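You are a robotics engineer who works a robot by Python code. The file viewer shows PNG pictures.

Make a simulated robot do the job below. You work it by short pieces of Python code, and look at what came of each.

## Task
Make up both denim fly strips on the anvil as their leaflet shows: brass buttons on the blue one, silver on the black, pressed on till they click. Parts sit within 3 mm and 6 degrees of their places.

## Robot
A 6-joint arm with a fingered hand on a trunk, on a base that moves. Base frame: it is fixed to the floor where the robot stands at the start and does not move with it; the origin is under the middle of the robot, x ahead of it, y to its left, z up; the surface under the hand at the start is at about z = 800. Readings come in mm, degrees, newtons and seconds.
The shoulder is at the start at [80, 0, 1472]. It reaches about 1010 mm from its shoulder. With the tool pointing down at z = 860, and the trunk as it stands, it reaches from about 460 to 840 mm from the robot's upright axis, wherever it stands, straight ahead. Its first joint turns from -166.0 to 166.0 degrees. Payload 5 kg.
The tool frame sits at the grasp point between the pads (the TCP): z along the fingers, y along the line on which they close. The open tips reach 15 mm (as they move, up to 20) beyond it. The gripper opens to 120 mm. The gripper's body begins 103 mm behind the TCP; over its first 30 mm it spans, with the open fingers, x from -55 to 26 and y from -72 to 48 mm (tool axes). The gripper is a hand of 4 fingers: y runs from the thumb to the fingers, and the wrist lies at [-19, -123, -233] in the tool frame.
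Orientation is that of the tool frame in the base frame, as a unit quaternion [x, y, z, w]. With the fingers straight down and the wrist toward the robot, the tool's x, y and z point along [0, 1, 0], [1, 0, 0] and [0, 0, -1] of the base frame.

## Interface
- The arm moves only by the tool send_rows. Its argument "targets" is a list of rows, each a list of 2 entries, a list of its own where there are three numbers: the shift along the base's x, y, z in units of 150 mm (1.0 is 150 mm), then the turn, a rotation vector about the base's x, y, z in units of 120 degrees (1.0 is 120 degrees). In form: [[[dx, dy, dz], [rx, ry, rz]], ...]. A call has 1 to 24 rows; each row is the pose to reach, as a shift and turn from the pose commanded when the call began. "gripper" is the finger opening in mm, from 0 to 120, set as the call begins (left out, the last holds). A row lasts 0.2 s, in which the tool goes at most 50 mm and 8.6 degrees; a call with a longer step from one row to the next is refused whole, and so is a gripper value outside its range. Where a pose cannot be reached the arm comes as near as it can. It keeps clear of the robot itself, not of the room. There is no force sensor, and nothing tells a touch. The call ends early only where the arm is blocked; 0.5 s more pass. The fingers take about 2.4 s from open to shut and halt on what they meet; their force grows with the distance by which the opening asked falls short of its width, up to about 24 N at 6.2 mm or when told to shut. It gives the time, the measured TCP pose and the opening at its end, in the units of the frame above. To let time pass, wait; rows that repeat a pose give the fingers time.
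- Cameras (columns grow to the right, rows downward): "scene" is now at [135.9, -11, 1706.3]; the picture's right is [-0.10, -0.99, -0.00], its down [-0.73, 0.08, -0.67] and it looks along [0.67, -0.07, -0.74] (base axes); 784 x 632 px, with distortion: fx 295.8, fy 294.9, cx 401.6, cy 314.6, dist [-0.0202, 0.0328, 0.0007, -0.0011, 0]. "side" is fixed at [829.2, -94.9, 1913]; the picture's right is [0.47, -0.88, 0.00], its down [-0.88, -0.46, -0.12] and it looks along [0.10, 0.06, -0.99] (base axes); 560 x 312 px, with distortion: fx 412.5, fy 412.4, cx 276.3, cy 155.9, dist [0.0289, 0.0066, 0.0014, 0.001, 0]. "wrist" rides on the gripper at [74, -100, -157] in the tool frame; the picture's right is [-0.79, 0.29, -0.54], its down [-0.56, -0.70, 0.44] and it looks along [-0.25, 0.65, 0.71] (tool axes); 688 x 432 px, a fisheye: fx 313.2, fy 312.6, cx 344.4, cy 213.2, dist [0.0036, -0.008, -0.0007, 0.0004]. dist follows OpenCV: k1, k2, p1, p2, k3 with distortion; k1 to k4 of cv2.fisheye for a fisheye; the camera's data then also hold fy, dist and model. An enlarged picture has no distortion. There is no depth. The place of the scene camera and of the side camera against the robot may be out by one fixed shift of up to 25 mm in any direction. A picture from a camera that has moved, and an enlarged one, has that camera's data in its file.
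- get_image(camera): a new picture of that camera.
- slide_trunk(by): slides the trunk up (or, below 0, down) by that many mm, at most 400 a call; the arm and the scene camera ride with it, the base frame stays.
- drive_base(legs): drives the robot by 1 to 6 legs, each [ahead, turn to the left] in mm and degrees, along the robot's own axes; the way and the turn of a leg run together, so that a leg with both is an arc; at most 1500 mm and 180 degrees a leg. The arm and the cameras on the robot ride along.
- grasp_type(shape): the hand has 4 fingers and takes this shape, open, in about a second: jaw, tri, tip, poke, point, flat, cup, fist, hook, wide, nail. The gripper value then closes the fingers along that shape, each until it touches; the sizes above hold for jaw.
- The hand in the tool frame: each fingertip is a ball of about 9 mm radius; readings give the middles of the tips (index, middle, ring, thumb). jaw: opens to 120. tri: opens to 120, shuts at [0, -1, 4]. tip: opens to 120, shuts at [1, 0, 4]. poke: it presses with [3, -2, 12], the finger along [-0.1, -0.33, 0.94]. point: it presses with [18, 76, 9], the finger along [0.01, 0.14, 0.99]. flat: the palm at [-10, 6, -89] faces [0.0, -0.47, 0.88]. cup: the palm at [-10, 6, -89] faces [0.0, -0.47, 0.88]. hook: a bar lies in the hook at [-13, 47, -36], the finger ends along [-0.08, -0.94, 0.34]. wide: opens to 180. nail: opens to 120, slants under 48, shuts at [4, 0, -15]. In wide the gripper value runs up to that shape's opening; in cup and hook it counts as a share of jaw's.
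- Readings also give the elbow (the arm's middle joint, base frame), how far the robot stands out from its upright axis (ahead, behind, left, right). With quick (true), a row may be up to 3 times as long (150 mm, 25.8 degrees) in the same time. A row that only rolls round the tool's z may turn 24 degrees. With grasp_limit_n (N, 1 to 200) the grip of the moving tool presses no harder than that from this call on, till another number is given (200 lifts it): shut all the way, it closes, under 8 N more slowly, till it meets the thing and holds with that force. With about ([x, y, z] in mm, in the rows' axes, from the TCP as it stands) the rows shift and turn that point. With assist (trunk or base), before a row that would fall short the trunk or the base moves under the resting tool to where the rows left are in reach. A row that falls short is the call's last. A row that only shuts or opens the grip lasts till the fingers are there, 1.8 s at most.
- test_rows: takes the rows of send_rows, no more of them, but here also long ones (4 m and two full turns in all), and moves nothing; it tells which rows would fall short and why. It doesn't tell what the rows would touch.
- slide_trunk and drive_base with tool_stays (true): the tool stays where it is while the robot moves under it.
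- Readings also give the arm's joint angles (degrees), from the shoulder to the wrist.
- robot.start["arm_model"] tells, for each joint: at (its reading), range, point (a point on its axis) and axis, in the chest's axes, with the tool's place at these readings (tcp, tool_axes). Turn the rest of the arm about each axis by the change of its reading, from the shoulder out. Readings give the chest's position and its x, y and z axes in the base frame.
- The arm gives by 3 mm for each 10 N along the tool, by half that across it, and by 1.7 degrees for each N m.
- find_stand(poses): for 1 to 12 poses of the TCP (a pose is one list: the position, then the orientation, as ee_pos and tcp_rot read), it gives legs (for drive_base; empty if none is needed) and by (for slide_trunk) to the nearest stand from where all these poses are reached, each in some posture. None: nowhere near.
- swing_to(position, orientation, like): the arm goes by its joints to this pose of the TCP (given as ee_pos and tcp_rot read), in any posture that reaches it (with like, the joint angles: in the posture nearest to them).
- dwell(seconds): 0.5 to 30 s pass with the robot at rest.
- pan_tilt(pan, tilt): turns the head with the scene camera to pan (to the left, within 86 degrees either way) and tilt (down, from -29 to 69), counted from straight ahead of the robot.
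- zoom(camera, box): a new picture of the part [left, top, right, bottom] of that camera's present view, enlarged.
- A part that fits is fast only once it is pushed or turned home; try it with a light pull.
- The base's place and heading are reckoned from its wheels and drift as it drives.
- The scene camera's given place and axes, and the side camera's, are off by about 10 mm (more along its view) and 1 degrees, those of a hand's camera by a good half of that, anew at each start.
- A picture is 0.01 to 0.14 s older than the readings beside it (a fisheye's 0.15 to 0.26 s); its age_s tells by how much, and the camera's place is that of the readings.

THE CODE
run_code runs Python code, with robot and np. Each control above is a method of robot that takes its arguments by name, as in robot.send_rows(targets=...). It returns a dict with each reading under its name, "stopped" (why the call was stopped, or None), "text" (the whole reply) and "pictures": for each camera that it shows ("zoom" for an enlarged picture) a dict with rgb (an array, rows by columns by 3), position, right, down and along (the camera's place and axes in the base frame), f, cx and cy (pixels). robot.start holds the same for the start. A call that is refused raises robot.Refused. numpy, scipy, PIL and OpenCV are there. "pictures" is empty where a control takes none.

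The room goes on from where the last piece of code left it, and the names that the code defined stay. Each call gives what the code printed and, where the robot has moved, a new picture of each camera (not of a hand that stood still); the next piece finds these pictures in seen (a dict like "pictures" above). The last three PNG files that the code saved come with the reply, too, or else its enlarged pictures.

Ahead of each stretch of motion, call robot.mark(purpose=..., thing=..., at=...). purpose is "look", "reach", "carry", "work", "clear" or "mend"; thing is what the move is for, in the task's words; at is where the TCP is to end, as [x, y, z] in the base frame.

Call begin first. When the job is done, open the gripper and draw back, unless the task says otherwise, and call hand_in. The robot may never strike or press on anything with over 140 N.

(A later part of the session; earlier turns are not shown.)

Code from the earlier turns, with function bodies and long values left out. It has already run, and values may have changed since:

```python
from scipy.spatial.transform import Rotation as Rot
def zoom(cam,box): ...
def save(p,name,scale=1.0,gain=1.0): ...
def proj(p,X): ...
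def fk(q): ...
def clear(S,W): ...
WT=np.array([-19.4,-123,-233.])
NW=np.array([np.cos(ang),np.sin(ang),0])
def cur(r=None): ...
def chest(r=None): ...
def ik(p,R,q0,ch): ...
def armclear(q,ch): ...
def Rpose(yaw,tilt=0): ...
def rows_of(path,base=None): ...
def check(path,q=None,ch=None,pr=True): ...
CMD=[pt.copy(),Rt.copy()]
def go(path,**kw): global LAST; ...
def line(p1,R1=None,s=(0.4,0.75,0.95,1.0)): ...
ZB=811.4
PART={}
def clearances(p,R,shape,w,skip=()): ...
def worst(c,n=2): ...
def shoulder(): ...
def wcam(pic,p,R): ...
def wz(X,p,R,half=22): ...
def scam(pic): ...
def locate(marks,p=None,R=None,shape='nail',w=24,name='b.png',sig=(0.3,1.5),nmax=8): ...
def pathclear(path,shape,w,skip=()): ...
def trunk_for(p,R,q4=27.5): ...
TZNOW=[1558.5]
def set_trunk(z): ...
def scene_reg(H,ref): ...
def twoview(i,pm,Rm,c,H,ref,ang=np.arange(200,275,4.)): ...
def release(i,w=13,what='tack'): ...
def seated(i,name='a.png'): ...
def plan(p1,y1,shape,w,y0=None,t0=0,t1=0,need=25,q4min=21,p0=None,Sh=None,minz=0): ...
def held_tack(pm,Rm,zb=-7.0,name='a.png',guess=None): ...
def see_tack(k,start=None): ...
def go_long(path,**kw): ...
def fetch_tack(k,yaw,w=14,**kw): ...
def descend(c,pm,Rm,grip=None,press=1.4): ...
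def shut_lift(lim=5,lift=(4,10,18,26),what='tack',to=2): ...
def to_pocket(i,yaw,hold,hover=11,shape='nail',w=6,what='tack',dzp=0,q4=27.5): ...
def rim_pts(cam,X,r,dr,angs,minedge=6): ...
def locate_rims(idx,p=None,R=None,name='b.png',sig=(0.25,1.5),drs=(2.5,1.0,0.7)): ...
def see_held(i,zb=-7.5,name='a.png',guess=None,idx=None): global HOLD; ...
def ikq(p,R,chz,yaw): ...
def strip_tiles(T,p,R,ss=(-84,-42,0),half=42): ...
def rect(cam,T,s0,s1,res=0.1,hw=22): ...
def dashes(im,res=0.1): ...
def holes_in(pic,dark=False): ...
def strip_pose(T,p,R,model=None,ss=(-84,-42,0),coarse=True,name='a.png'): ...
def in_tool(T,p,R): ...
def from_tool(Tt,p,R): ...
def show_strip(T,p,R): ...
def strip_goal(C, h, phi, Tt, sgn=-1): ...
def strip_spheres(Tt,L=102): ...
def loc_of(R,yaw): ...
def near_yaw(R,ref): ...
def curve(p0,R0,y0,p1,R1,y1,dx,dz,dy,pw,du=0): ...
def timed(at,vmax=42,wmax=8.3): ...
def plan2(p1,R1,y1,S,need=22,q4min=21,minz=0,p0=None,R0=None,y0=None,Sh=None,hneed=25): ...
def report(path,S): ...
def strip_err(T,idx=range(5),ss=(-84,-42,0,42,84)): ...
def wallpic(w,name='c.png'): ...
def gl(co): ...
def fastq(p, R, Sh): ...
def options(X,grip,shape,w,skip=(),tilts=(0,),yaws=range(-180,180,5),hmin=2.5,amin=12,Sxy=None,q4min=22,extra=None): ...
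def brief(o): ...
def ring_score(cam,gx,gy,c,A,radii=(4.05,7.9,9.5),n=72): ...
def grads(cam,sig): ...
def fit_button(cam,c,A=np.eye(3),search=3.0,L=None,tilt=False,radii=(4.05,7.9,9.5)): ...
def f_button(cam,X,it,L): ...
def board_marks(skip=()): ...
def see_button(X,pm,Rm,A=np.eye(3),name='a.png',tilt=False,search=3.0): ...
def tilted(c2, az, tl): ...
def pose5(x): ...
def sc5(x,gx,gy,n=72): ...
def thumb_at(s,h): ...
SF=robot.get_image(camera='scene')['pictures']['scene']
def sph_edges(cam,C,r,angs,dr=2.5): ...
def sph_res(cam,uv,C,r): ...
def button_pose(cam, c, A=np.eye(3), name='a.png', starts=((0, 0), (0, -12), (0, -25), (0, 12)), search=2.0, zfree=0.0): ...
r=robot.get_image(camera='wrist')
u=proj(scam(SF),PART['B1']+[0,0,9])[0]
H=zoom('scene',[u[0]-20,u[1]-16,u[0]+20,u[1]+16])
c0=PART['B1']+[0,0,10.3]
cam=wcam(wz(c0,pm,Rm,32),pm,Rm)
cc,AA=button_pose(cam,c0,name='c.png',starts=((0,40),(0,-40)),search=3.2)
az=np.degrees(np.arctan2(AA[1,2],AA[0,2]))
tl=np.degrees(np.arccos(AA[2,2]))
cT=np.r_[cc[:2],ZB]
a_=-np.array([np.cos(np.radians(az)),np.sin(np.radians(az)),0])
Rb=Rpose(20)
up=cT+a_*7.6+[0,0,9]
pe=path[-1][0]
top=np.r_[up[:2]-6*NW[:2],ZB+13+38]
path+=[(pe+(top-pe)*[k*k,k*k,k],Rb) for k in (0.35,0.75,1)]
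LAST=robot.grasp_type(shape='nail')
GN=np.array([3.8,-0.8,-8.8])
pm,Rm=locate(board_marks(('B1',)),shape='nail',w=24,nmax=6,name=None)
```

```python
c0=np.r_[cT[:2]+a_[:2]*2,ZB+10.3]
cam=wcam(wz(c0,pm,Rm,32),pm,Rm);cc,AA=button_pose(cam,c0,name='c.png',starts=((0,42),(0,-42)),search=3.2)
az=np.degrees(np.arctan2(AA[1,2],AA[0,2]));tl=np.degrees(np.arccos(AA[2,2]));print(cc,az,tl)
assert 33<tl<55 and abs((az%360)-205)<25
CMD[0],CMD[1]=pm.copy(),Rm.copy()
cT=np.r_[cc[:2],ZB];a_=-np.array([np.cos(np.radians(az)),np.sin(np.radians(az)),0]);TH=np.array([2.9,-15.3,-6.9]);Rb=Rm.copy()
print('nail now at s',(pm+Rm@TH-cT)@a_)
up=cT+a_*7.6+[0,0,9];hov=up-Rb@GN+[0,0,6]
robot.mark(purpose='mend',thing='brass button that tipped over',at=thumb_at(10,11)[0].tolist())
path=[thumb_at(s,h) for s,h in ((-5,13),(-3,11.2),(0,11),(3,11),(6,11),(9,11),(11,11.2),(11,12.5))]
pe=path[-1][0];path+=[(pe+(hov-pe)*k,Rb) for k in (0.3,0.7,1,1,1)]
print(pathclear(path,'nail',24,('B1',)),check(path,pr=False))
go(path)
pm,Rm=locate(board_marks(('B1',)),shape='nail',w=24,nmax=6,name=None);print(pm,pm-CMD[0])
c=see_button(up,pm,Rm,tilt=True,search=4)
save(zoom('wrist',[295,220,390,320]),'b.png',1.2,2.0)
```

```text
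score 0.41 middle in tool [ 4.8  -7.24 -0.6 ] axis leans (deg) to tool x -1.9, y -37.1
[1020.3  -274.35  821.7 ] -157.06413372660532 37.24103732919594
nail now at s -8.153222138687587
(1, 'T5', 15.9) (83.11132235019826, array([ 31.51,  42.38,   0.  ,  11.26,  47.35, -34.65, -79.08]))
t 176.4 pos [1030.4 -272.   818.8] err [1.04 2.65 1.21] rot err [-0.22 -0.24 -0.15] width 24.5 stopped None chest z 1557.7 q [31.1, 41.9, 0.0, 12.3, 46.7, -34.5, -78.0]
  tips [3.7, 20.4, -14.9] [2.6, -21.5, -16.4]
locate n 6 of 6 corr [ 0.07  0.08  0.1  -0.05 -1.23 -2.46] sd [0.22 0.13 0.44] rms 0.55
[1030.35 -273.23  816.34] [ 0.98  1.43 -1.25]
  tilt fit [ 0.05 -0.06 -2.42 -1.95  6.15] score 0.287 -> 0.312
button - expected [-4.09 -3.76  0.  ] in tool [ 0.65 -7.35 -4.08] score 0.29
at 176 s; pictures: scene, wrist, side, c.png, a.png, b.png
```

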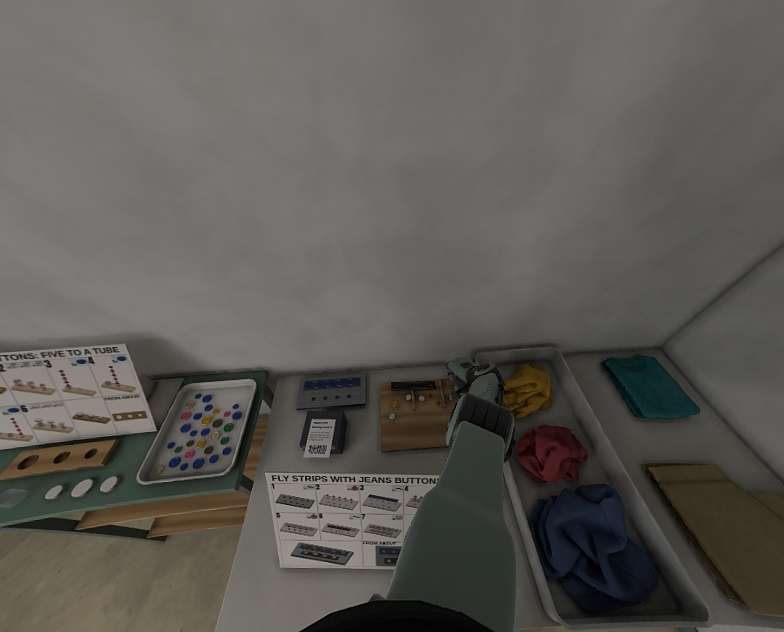

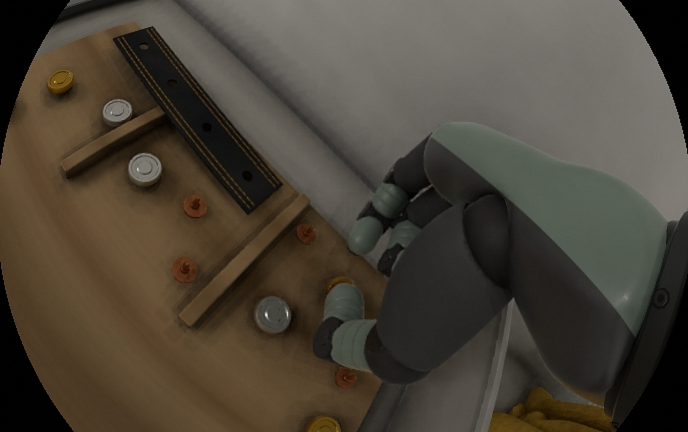

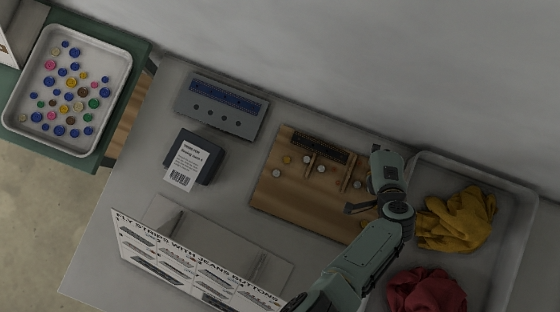

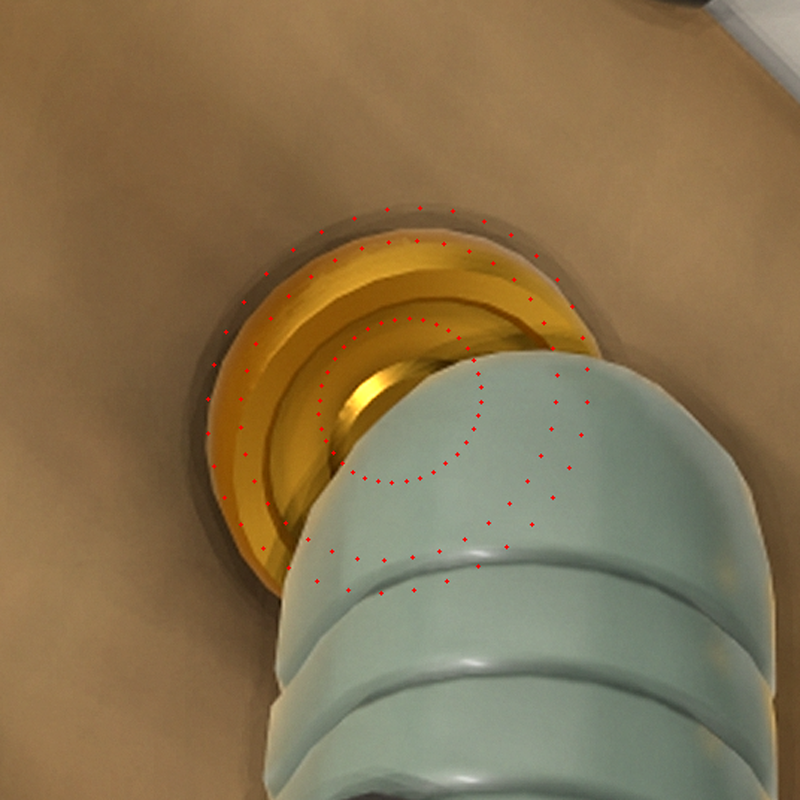

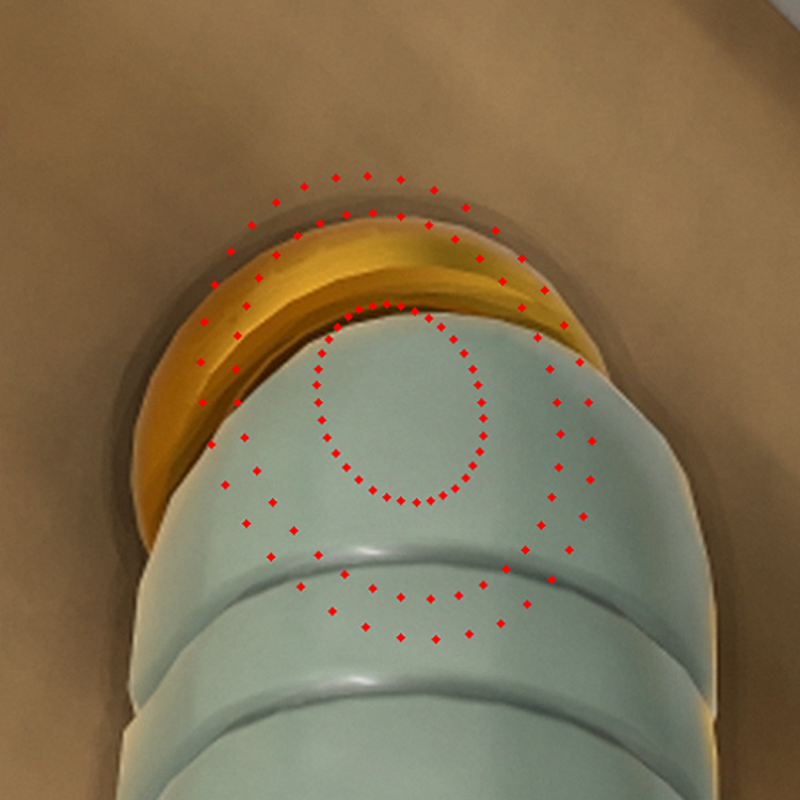

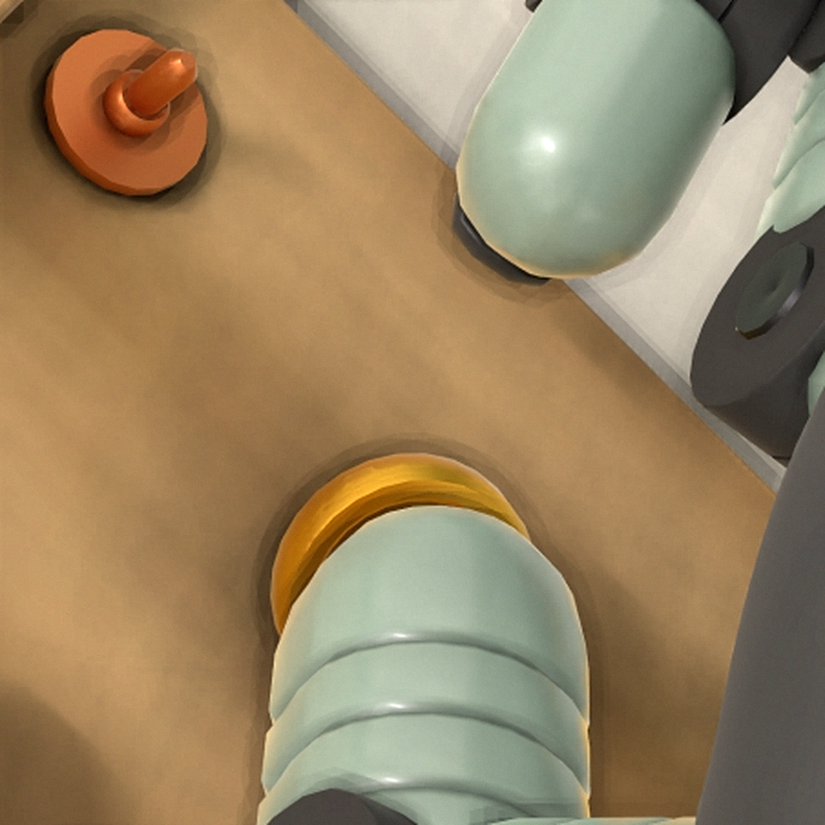

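```python
print(LAST['text'][:500])
zt=trunk_for(thumb_at(11,11)[0],Rb,25);print(zt,clear(np.array([*shoulder()[:2],zt]),pm+Rb@WT)[:2])
def trunk_stay(z):
    global LAST
    d=round(z-TZNOW[0],1);LAST=robot.slide_trunk(by=float(d),tool_stays=True);TZNOW[0]+=d;print('trunk (tool stays)',d,LAST['ee_pos'],LAST['chest position'][2],LAST['joint angles'],LAST['stopped'])
trunk_stay(zt)
pm,Rm=locate(board_marks(('B1',)),shape='nail',w=24,nmax=6,name=None);print(pm)
u=proj(scam(robot.get_image(camera='scene')['pictures']['scene']),PART['B1']+[0,0,9])[0];H=zoom('scene',[u[0]-20,u[1]-16,u[0]+20,u[1]+16]);save(H['rgb'][200:420,290:510],'c.png',3.5,2)
save(zoom('wrist',[295,220,390,320]),'b.png',1.2,2.0)
```

```text
time: 176.4
ee_pos: [1030.4, -272.0, 818.8]
tcp_rot: [0.573, 0.819, 0.001, 0.002]
width: 24.5
shape: nail
fingertips: [[3.7, 20.4, -14.9], [-11.1, -3.7, -54.3], [-32.7, -7.9, -64.6], [2.6, -21.5, -16.4]]
joint angles: [31.1, 41.9, 0.0, 12.3, 46.7, -34.5, -78.0]
elbow: [689.4, -234.5, 1281.3]
out of reach, approached as far as the arm can: row 3 (row 3: the arm is stretched; short by 5.0 mm and 0.0 degrees)
joints allow a turn about the tool's z of: [0.0, 0.0]
trunk travel left (down, up): [-837.
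1533.5908979203136 (array(37.92), np.float64(34.4621774577047))
trunk (tool stays) -24.9 [1032.2, -271.4, 817.3] 1552.5 [31.1, 46.9, 0.0, 2.3, 52.7, -31.3, -85.1] None
locate n 6 of 6 corr [ 0.02 -0.14  0.1  -1.55 -1.57 -1.31] sd [0.2  0.11 0.38] rms 0.38
[1030.65 -272.97  815.99]
at 178 s; pictures: scene, wrist, side, c.png, b.png
```

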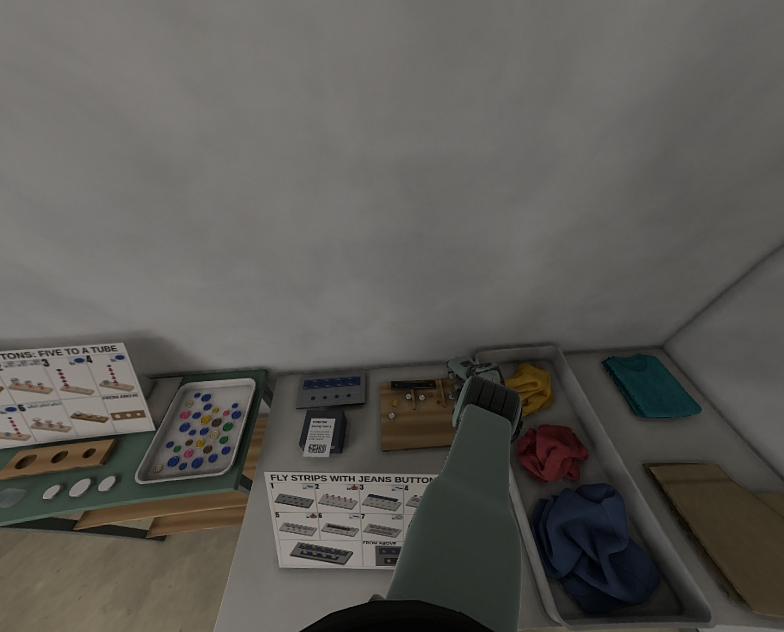

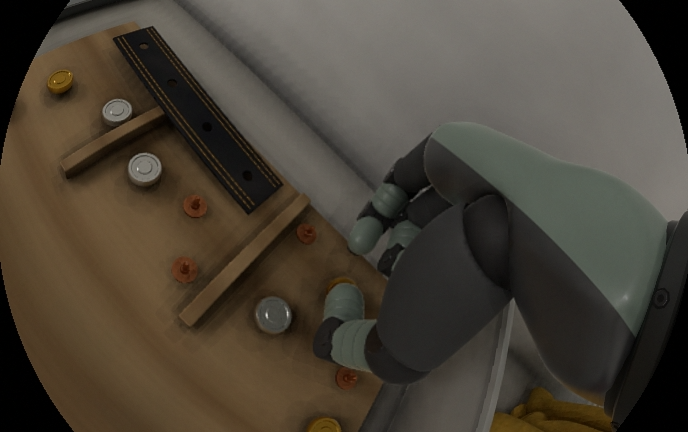

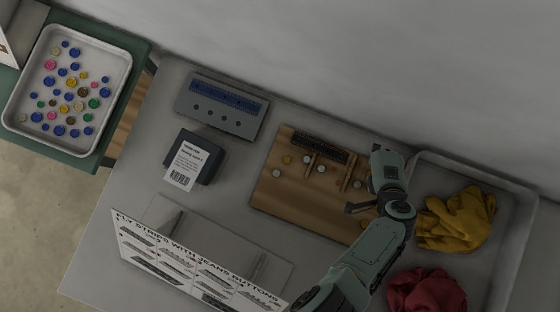

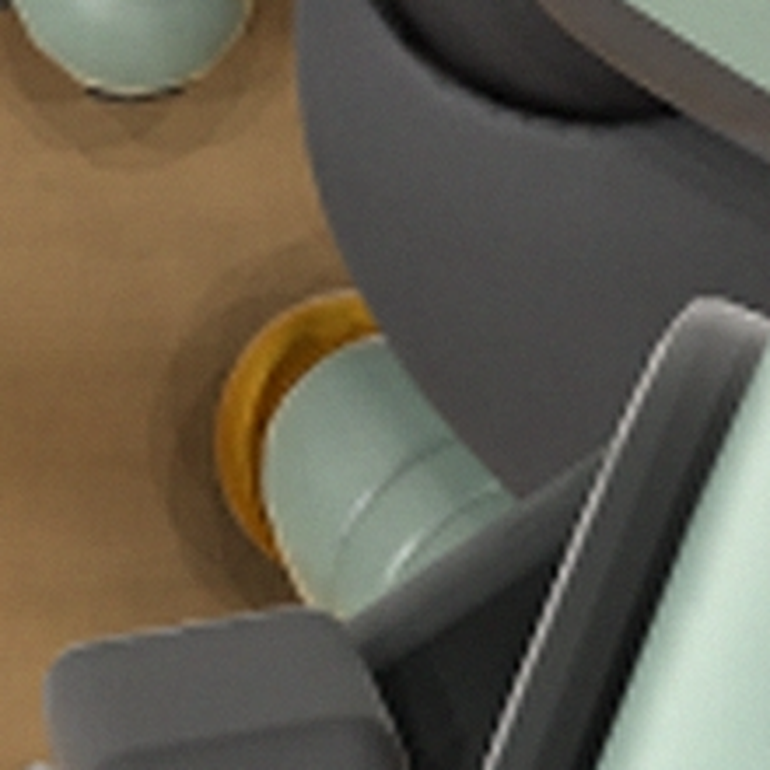

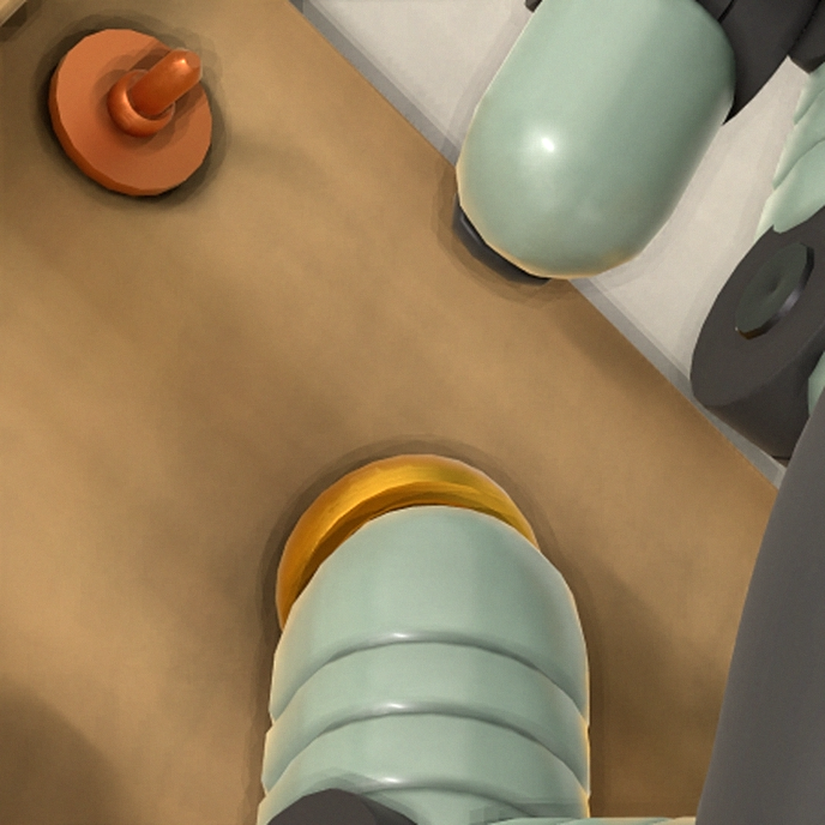

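```python
print(LAST['text'])
TZNOW[0]=1552.8
CMD[0],CMD[1]=pm.copy(),Rm.copy()
for d in ([0,0,3],[0,0,8],[-4,0,16]):
    r=robot.test_rows(targets=rows_of([(CMD[0]+d,CMD[1])],(CMD[0],CMD[1])));print(d,r['text'])
```

```text
time: 177.5
ee_pos: [1032.2, -271.4, 817.3]
tcp_rot: [0.573, 0.82, 0.001, 0.001]
width: 24.5
shape: nail
fingertips: [[3.7, 20.4, -14.9], [-11.1, -3.7, -54.3], [-32.7, -7.9, -64.6], [2.6, -21.5, -16.4]]
joint angles: [31.1, 46.9, 0.0, 2.3, 52.7, -31.3, -85.1]
elbow: [707.7, -243.6, 1303.7]
out of reach, approached as far as the arm can: row 1
trunk travel left (down, up): [-832.0, 8.0]
robot x, y, heading: [331.7, -124.9, 8.3]
stands out: [743.0, 296.0, 338.0, 342.0]
chest position: [333.6, -126.6, 1552.5]
chest axes: [[0.9904, 0.1383, 0.0], [-0.1383, 0.9904, 0.0001], [0.0001, -0.0001, 1.0]]
head pan, tilt: [-5.8, 47.6]
[0, 0, 3] every row is in reach
fingertips at the last pose, as now bent (base frame): [[1050.0, -260.0, 835.0], [1032.0, -283.0, 875.0], [1036.0, -305.0, 885.0], [1010.0, -276.0, 837.0]]
[0, 0, 8] would fall short: row 1 (row 1: joint 3 at its end (1 is at the shoulder); short by 7.0 mm and 0.0 degrees; another posture of the arm reaches the last pose; with assist the robot looks for a place from which the rows are in reach)
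fingertips at the last pose, as now bent (base frame): [[1050.0, -260.0, 840.0], [1032.0, -283.0, 880.0], [1036.0, -305.0, 890.0], [1010.0, -276.0, 842.0]]
[-4, 0, 16] would fall short: row 1 (row 1: joint 3 at its end (1 is at the shoulder); short by 16.0 mm and 0.0 degrees; another posture of the arm reaches the last pose; with assist the robot looks for a place from which the rows are in reach)
fingertips at the last pose, as now bent (base frame): [[1046.0, -260.0, 848.0], [1028.0, -283.0, 888.0], [1032.0, -305.0, 898.0], [1006.0, -276.0, 850.0]]
at 178 s; pictures: scene, wrist, side
```

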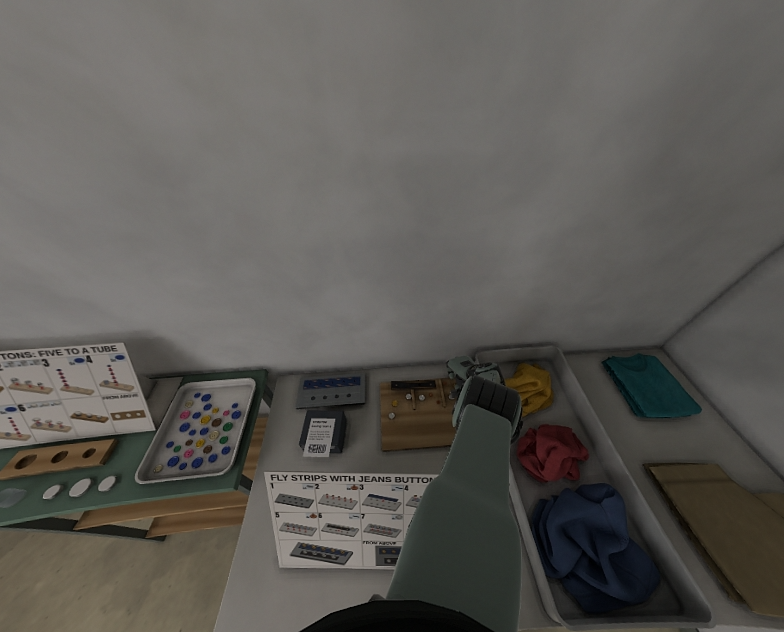

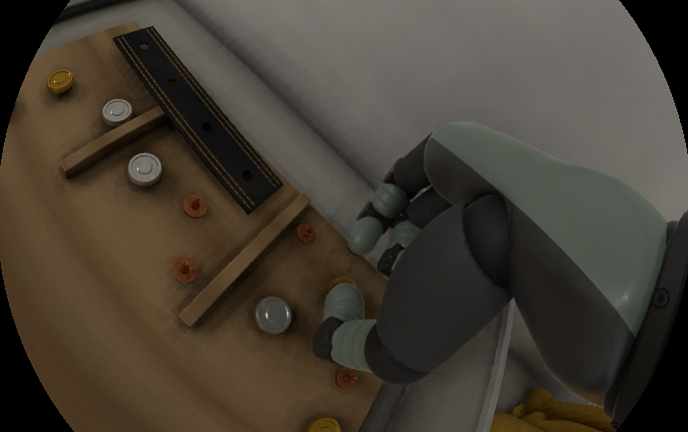

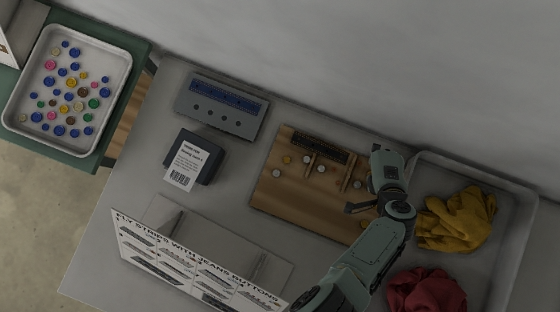

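```python
p_,R_=cur();goal=p_+[0,0,28]-6*a_;ch=chest();q0=np.array(LAST['joint angles'])
q1,e=ik(goal,R_,[31.5,30,0,40,34,-48,-62],ch);print(q1,e)
pp0,_,_=fk(q0)
for s in np.linspace(0,1,9):
    q=q0+(q1-q0)*s;pp,RR,_=fk(q);print((ch[1]@(pp-pp0)).round(1),np.degrees(Rot.from_matrix(ch[1]@RR@R_.T).as_rotvec()).round(1),round(armclear(q,ch)[0]))
robot.mark(purpose='mend',thing='elbow back to its usual bend',at=goal.tolist())
LAST=robot.swing_to(position=goal.tolist(),orientation=list(LAST['tcp_rot']),like=[float(x) for x in q1]);print(LAST['text'][:700])
CMD[0],CMD[1]=goal.copy(),R_.copy()
pm,Rm=locate(board_marks(('B1',)),shape='nail',w=24,nmax=6,name=None);print(pm)
u=proj(scam(robot.get_image(camera='scene')['pictures']['scene']),PART['B1']+[0,0,9])[0];H=zoom('scene',[u[0]-20,u[1]-16,u[0]+20,u[1]+16]);save(H['rgb'][200:420,290:510],'c.png',3.5,2)
save(zoom('wrist',[285,240,380,340]),'b.png',1.2,2.0)
```

```text
[ 31.41  30.34   0.    41.48  33.83 -48.35 -61.2 ] 0.0007561893816232031
[0. 0. 0.] [-0.  -0.  -0.1] 120
[3.9 0.9 1.5] [ 0.4 -0.5  0.3] 111
[6.4 1.6 3.6] [ 0.7 -0.8  0.6] 101
[7.4 2.  6.1] [ 0.9 -0.9  0.8] 91
[7.  2.2 9.2] [ 0.9 -1.   0.9] 81
[ 5.4  2.  12.8] [ 0.9 -0.9  0.9] 71
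[ 2.5  1.6 16.9] [ 0.7 -0.7  0.8] 62
[-1.5  0.8 21.5] [ 0.4 -0.4  0.5] 53
[-6.7 -0.3 26.7] [-0.  0. -0.] 44
time: 180.0
ee_pos: [1025.8, -273.3, 844.5]
tcp_rot: [0.572, 0.82, 0.001, 0.001]
width: 24.5
shape: nail
fingertips: [[3.7, 20.4, -14.9], [-11.1, -3.7, -54.3], [-32.7, -7.9, -64.6], [2.6, -21.5, -16.4]]
joint angles: [31.5, 30.5, 0.0, 41.1, 34.1, -48.2, -61.7]
elbow: [631.8, -210.8, 1222.1]
trunk travel left (down, up): [-832.0, 8.0]
robot x, y, heading: [331.7, -124.9, 8.3]
stands out: [736.0, 296.0, 338.0, 350.0]
chest position: [333.4, -126.0, 1553.4]
chest axes: [[0.9904, 0.1383, -0.0001], [-0.1383, 0.9904, 0.0002], [0.0001, -0.0002, 1.0]]
head pan, tilt: [-5.8, 47.6]
locate n 6 of 6 corr [-0.22  0.15  0.12  0.02 -2.35 -0.39] sd [0.18 0.15 0.33] rms 0.71
[1025.82 -275.65  844.11]
at 180 s; pictures: scene, wrist, side, c.png, b.png
```

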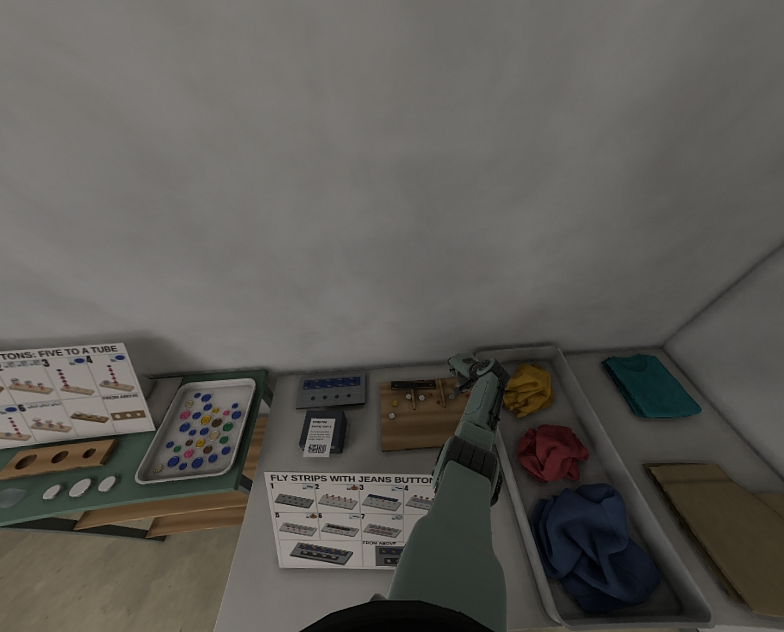

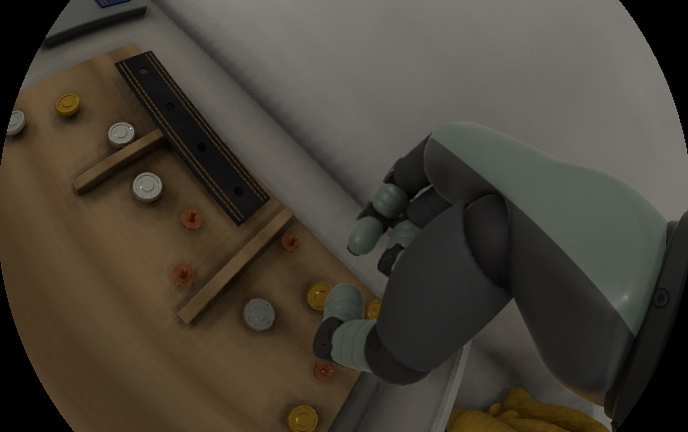

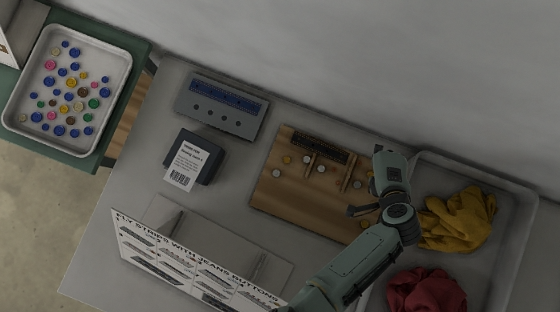

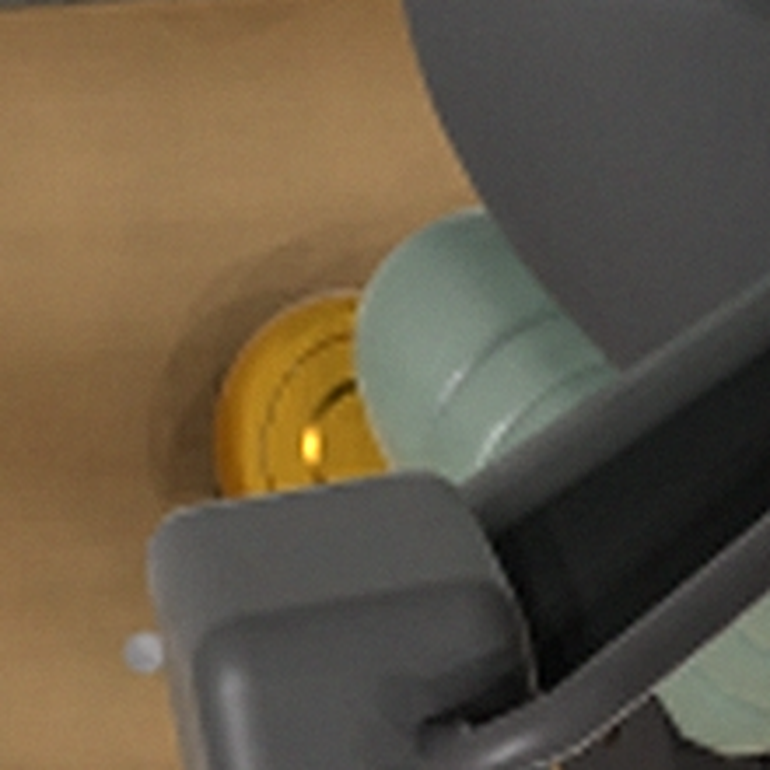

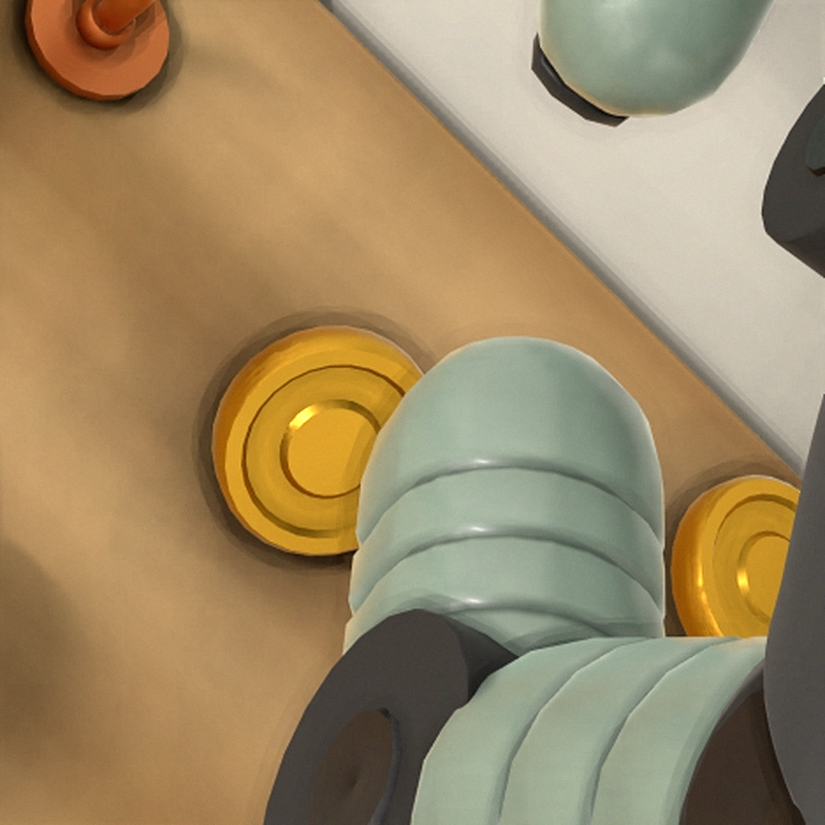

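```python
def reach_ok(path,q4min=19,amin=10):
    W=np.array([p+R@WT for p,R in path]);Sh=np.array([*shoulder()[:2],TZNOW[0]]);c,q4,fd=clear(np.broadcast_to(Sh,W.shape),W)
    ok=bool(c.min()>amin and q4.min()>q4min);print('reach: arm %.0f q4 %.0f..%.0f'%(c.min(),q4.min(),q4.max()),ok);return ok
c0=np.r_[cT[:2],ZB+10.3]
cam=wcam(wz(c0,pm,Rm,32),pm,Rm);cc,AA=button_pose(cam,c0,name='c.png',starts=((0,42),(0,-42)),search=4)
az=np.degrees(np.arctan2(AA[1,2],AA[0,2]));tl=np.degrees(np.arccos(AA[2,2]));print(cc,az,tl)
assert 33<tl<55 and abs((az%360)-205)<25
CMD[0],CMD[1]=pm.copy(),Rm.copy()
cT=np.r_[cc[:2],ZB];a_=-np.array([np.cos(np.radians(az)),np.sin(np.radians(az)),0]);Rb=Rm.copy()
print('nail now at s',(pm+Rm@TH-cT)@a_)
up=cT+a_*7.6+[0,0,9];hov=up-Rb@GN+[0,0,7]
robot.mark(purpose='mend',thing='brass button that tipped over',at=thumb_at(10,11)[0].tolist())
set_trunk(1530)
path=[thumb_at(s,h) for s,h in ((-6,13),(-3,11.2),(0,11),(3,11),(6,11),(9,11),(11,11.2),(11.5,12.5))]
pe=path[-1][0];path+=[(pe+(hov-pe)*k,Rb) for k in (0.3,0.7,1,1,1)]
print(pathclear(path,'nail',24,('B1',)));assert reach_ok(path)
go(path)
pm,Rm=locate(board_marks(('B1',)),shape='nail',w=24,nmax=6,name=None);print(pm,pm-CMD[0])
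c=see_button(up,pm,Rm,tilt=True,search=4)
save(zoom('wrist',[295,220,390,320]),'b.png',1.2,2.0)
```

```text
score 0.74 middle in tool [ 0.79 -6.24 22.41] axis leans (deg) to tool x -7.5, y -44.5
[1019.7  -277.15  821.7 ] -152.21402256662614 44.678986802058986
nail now at s -8.666284328633699
trunk -22.8 pos [1026.0, -273.8, 823.0] err [0.18 1.85 1.69] chest z 1528.3 q [31.5, 30.6, 0.0, 41.0, 34.1, -48.3, -61.6] None
(1, 'T5', 14.0)
reach: arm 30 q4 29..38 True
t 183.8 pos [1028.9 -273.5  819.9] err [0.4  3.42 1.29] rot err [ 0.22 -0.15 -0.12] width 24.5 stopped None chest z 1528.3 q [31.4, 31.5, 0.0, 39.0, 34.6, -47.3, -62.3]
  tips [3.7, 20.4, -14.9] [2.6, -21.5, -16.4]
locate n 6 of 6 corr [ 0.07  0.01  0.14 -0.34 -1.96 -1.12] sd [0.22 0.13 0.44] rms 0.52
[1028.56 -275.46  818.78] [0.06 1.46 0.17]
  tilt fit [-0.03  0.04  0.6  -0.13  0.9 ] score 0.594 -> 0.610
button - expected [ 0.35 -0.31  0.  ] in tool [ 2.07 -1.13 -1.62] score 0.59
at 184 s; pictures: scene, wrist, side, c.png, a.png, b.png
```

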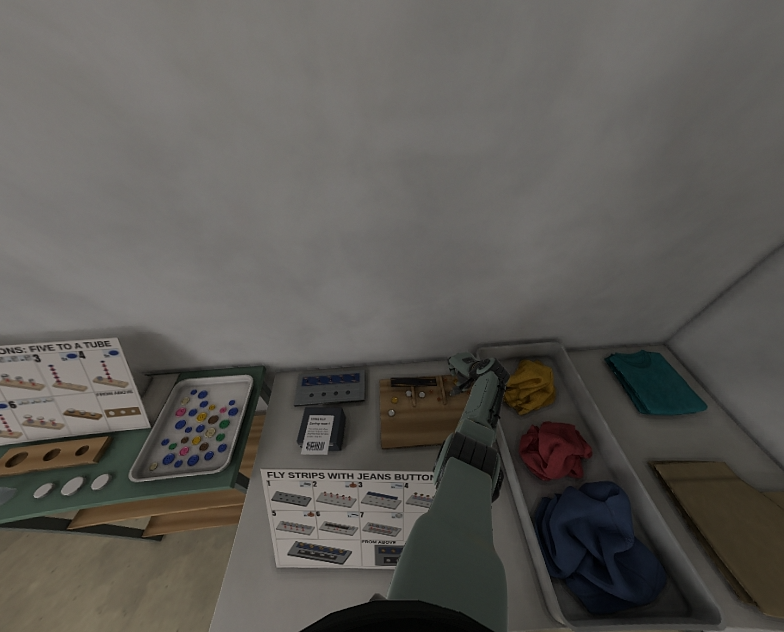

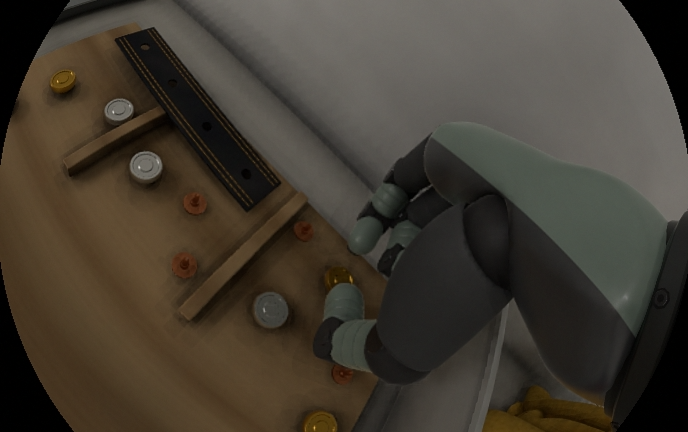

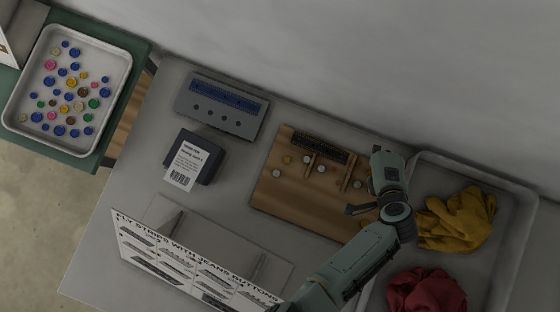

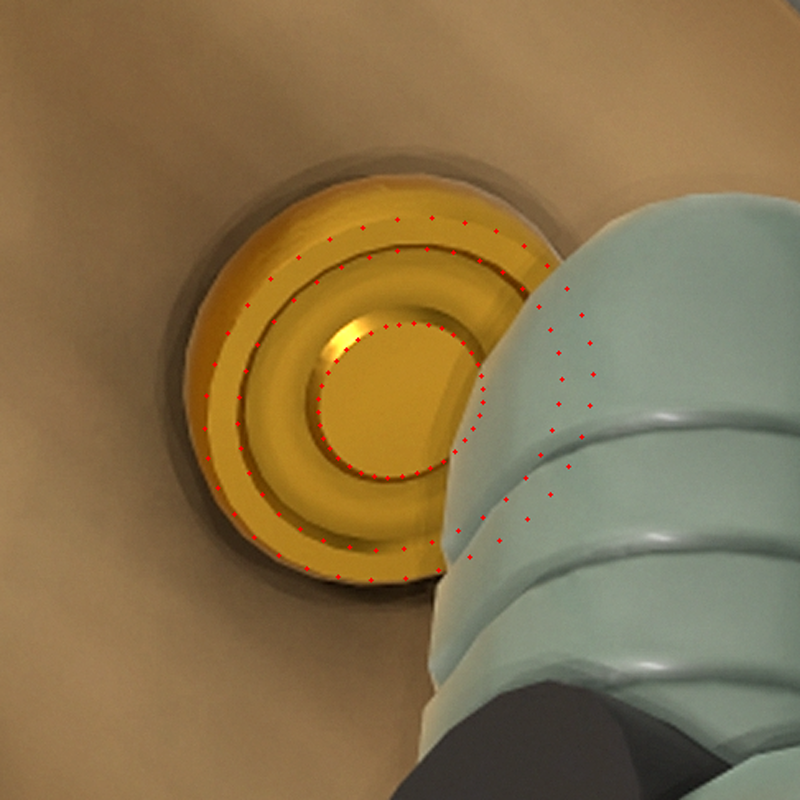

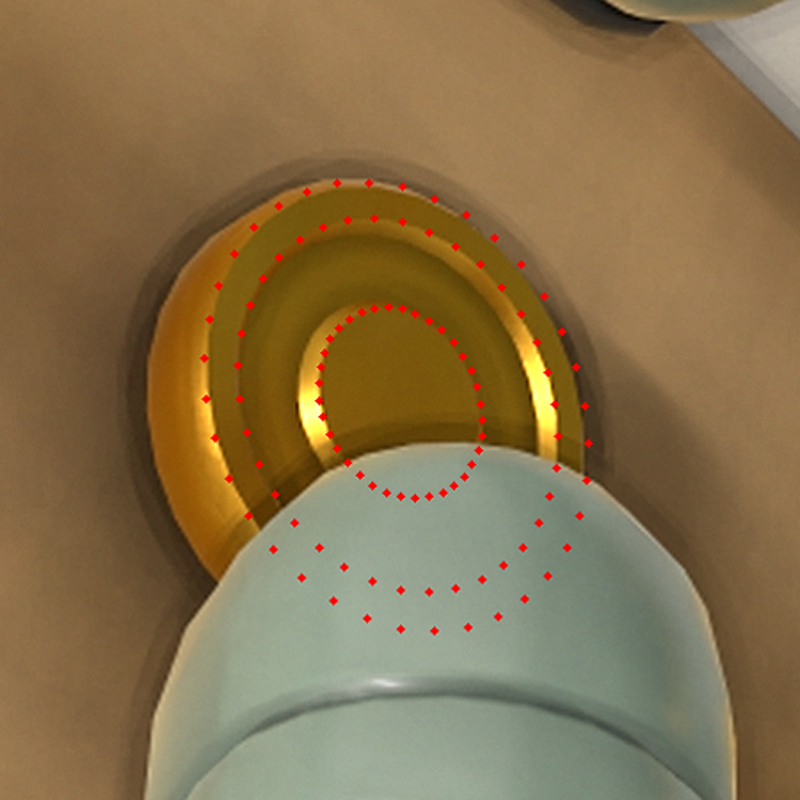

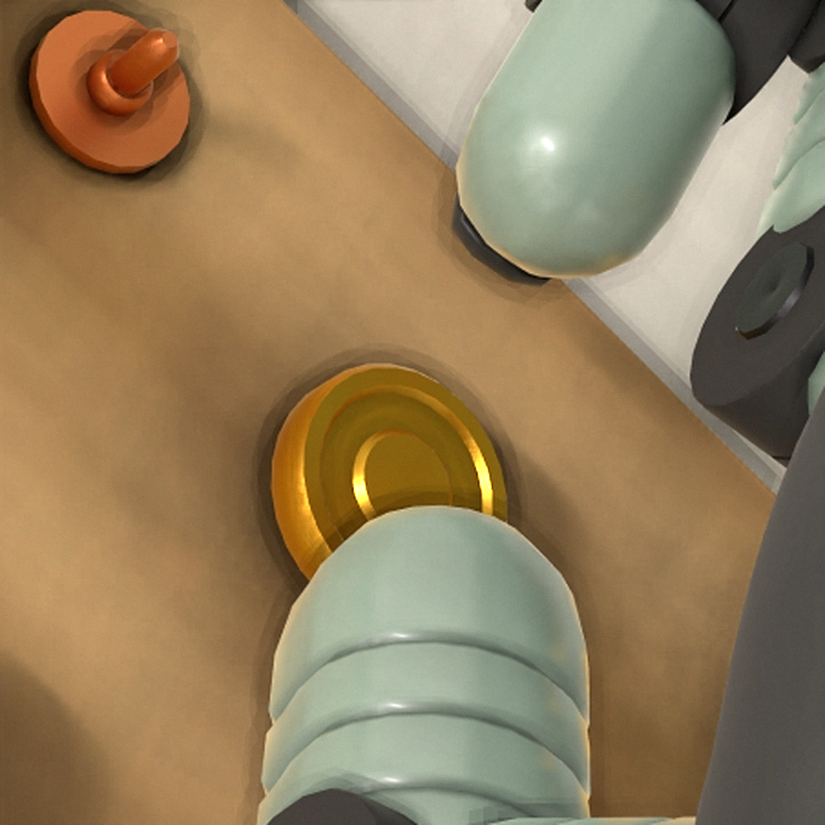

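```python
PART['B1'][:2]=c[:2]
GN=np.array([3.8,-0.6,-9.3])
robot.mark(purpose='reach',thing='brass button on the board',at=(c-Rm@GN).tolist())
descend(c,pm,Rm,GN,press=0)
pm,Rm=locate(board_marks(('B1',)),shape='nail',w=24,nmax=7,name=None);print(pm,pm-CMD[0])
c=see_button(PART['B1']+[0,0,9],pm,Rm,name='b.png');g=(c-pm)@Rm
if abs(g[0]-GN[0])<1.8 and -10.1<g[2]<-8.6:
    go([(CMD[0],CMD[1])],gripper=0,grasp_limit_n=5)
    cc,AA=button_pose(wcam(wz(c,pm,Rm,32),pm,Rm),c,starts=((0,0),(0,10),(0,-10)))
    u=proj(scam(robot.get_image(camera='scene')['pictures']['scene']),c)[0];H=zoom('scene',[u[0]-20,u[1]-16,u[0]+20,u[1]+16]);save(H['rgb'][200:420,290:510],'c.png',3.5,2)
```

```text
t 184.9 pos [1028.9 -277.9  812.6] err [ 0.22 -0.65  1.5 ] rot err [-0.07 -0.01 -0.14] width 24.5 stopped None chest z 1529.2 q [31.7, 33.0, 0.0, 34.8, 36.2, -45.2, -64.8]
  tips [3.7, 20.4, -14.9] [2.6, -21.5, -16.4]
locate n 7 of 7 corr [ 0.07  0.11  0.13 -0.26 -0.34 -1.03] sd [0.2  0.13 0.39] rms 0.52
[1028.64 -278.24  811.57] [-0.05 -0.99  0.47]
button - expected [-0.15  0.04  0.  ] in tool [ 4.81 -0.35 -8.82] score 0.76
t 186.2 pos [1029.  -278.   812.9] err [ 0.32 -0.75  1.8 ] rot err [-0.07 -0.01 -0.14] width 12.9 stopped None chest z 1529.2 q [31.7, 33.0, 0.0, 34.8, 36.2, -45.2, -64.8]
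  tips [5.0, 13.3, -14.8] [2.0, -19.6, -17.6]
score 0.60 middle in tool [ 4.29 -1.38 -8.82] axis leans (deg) to tool x 1.7, y 2.1
at 186 s; pictures: scene, wrist, side, b.png, a.png, c.png
```

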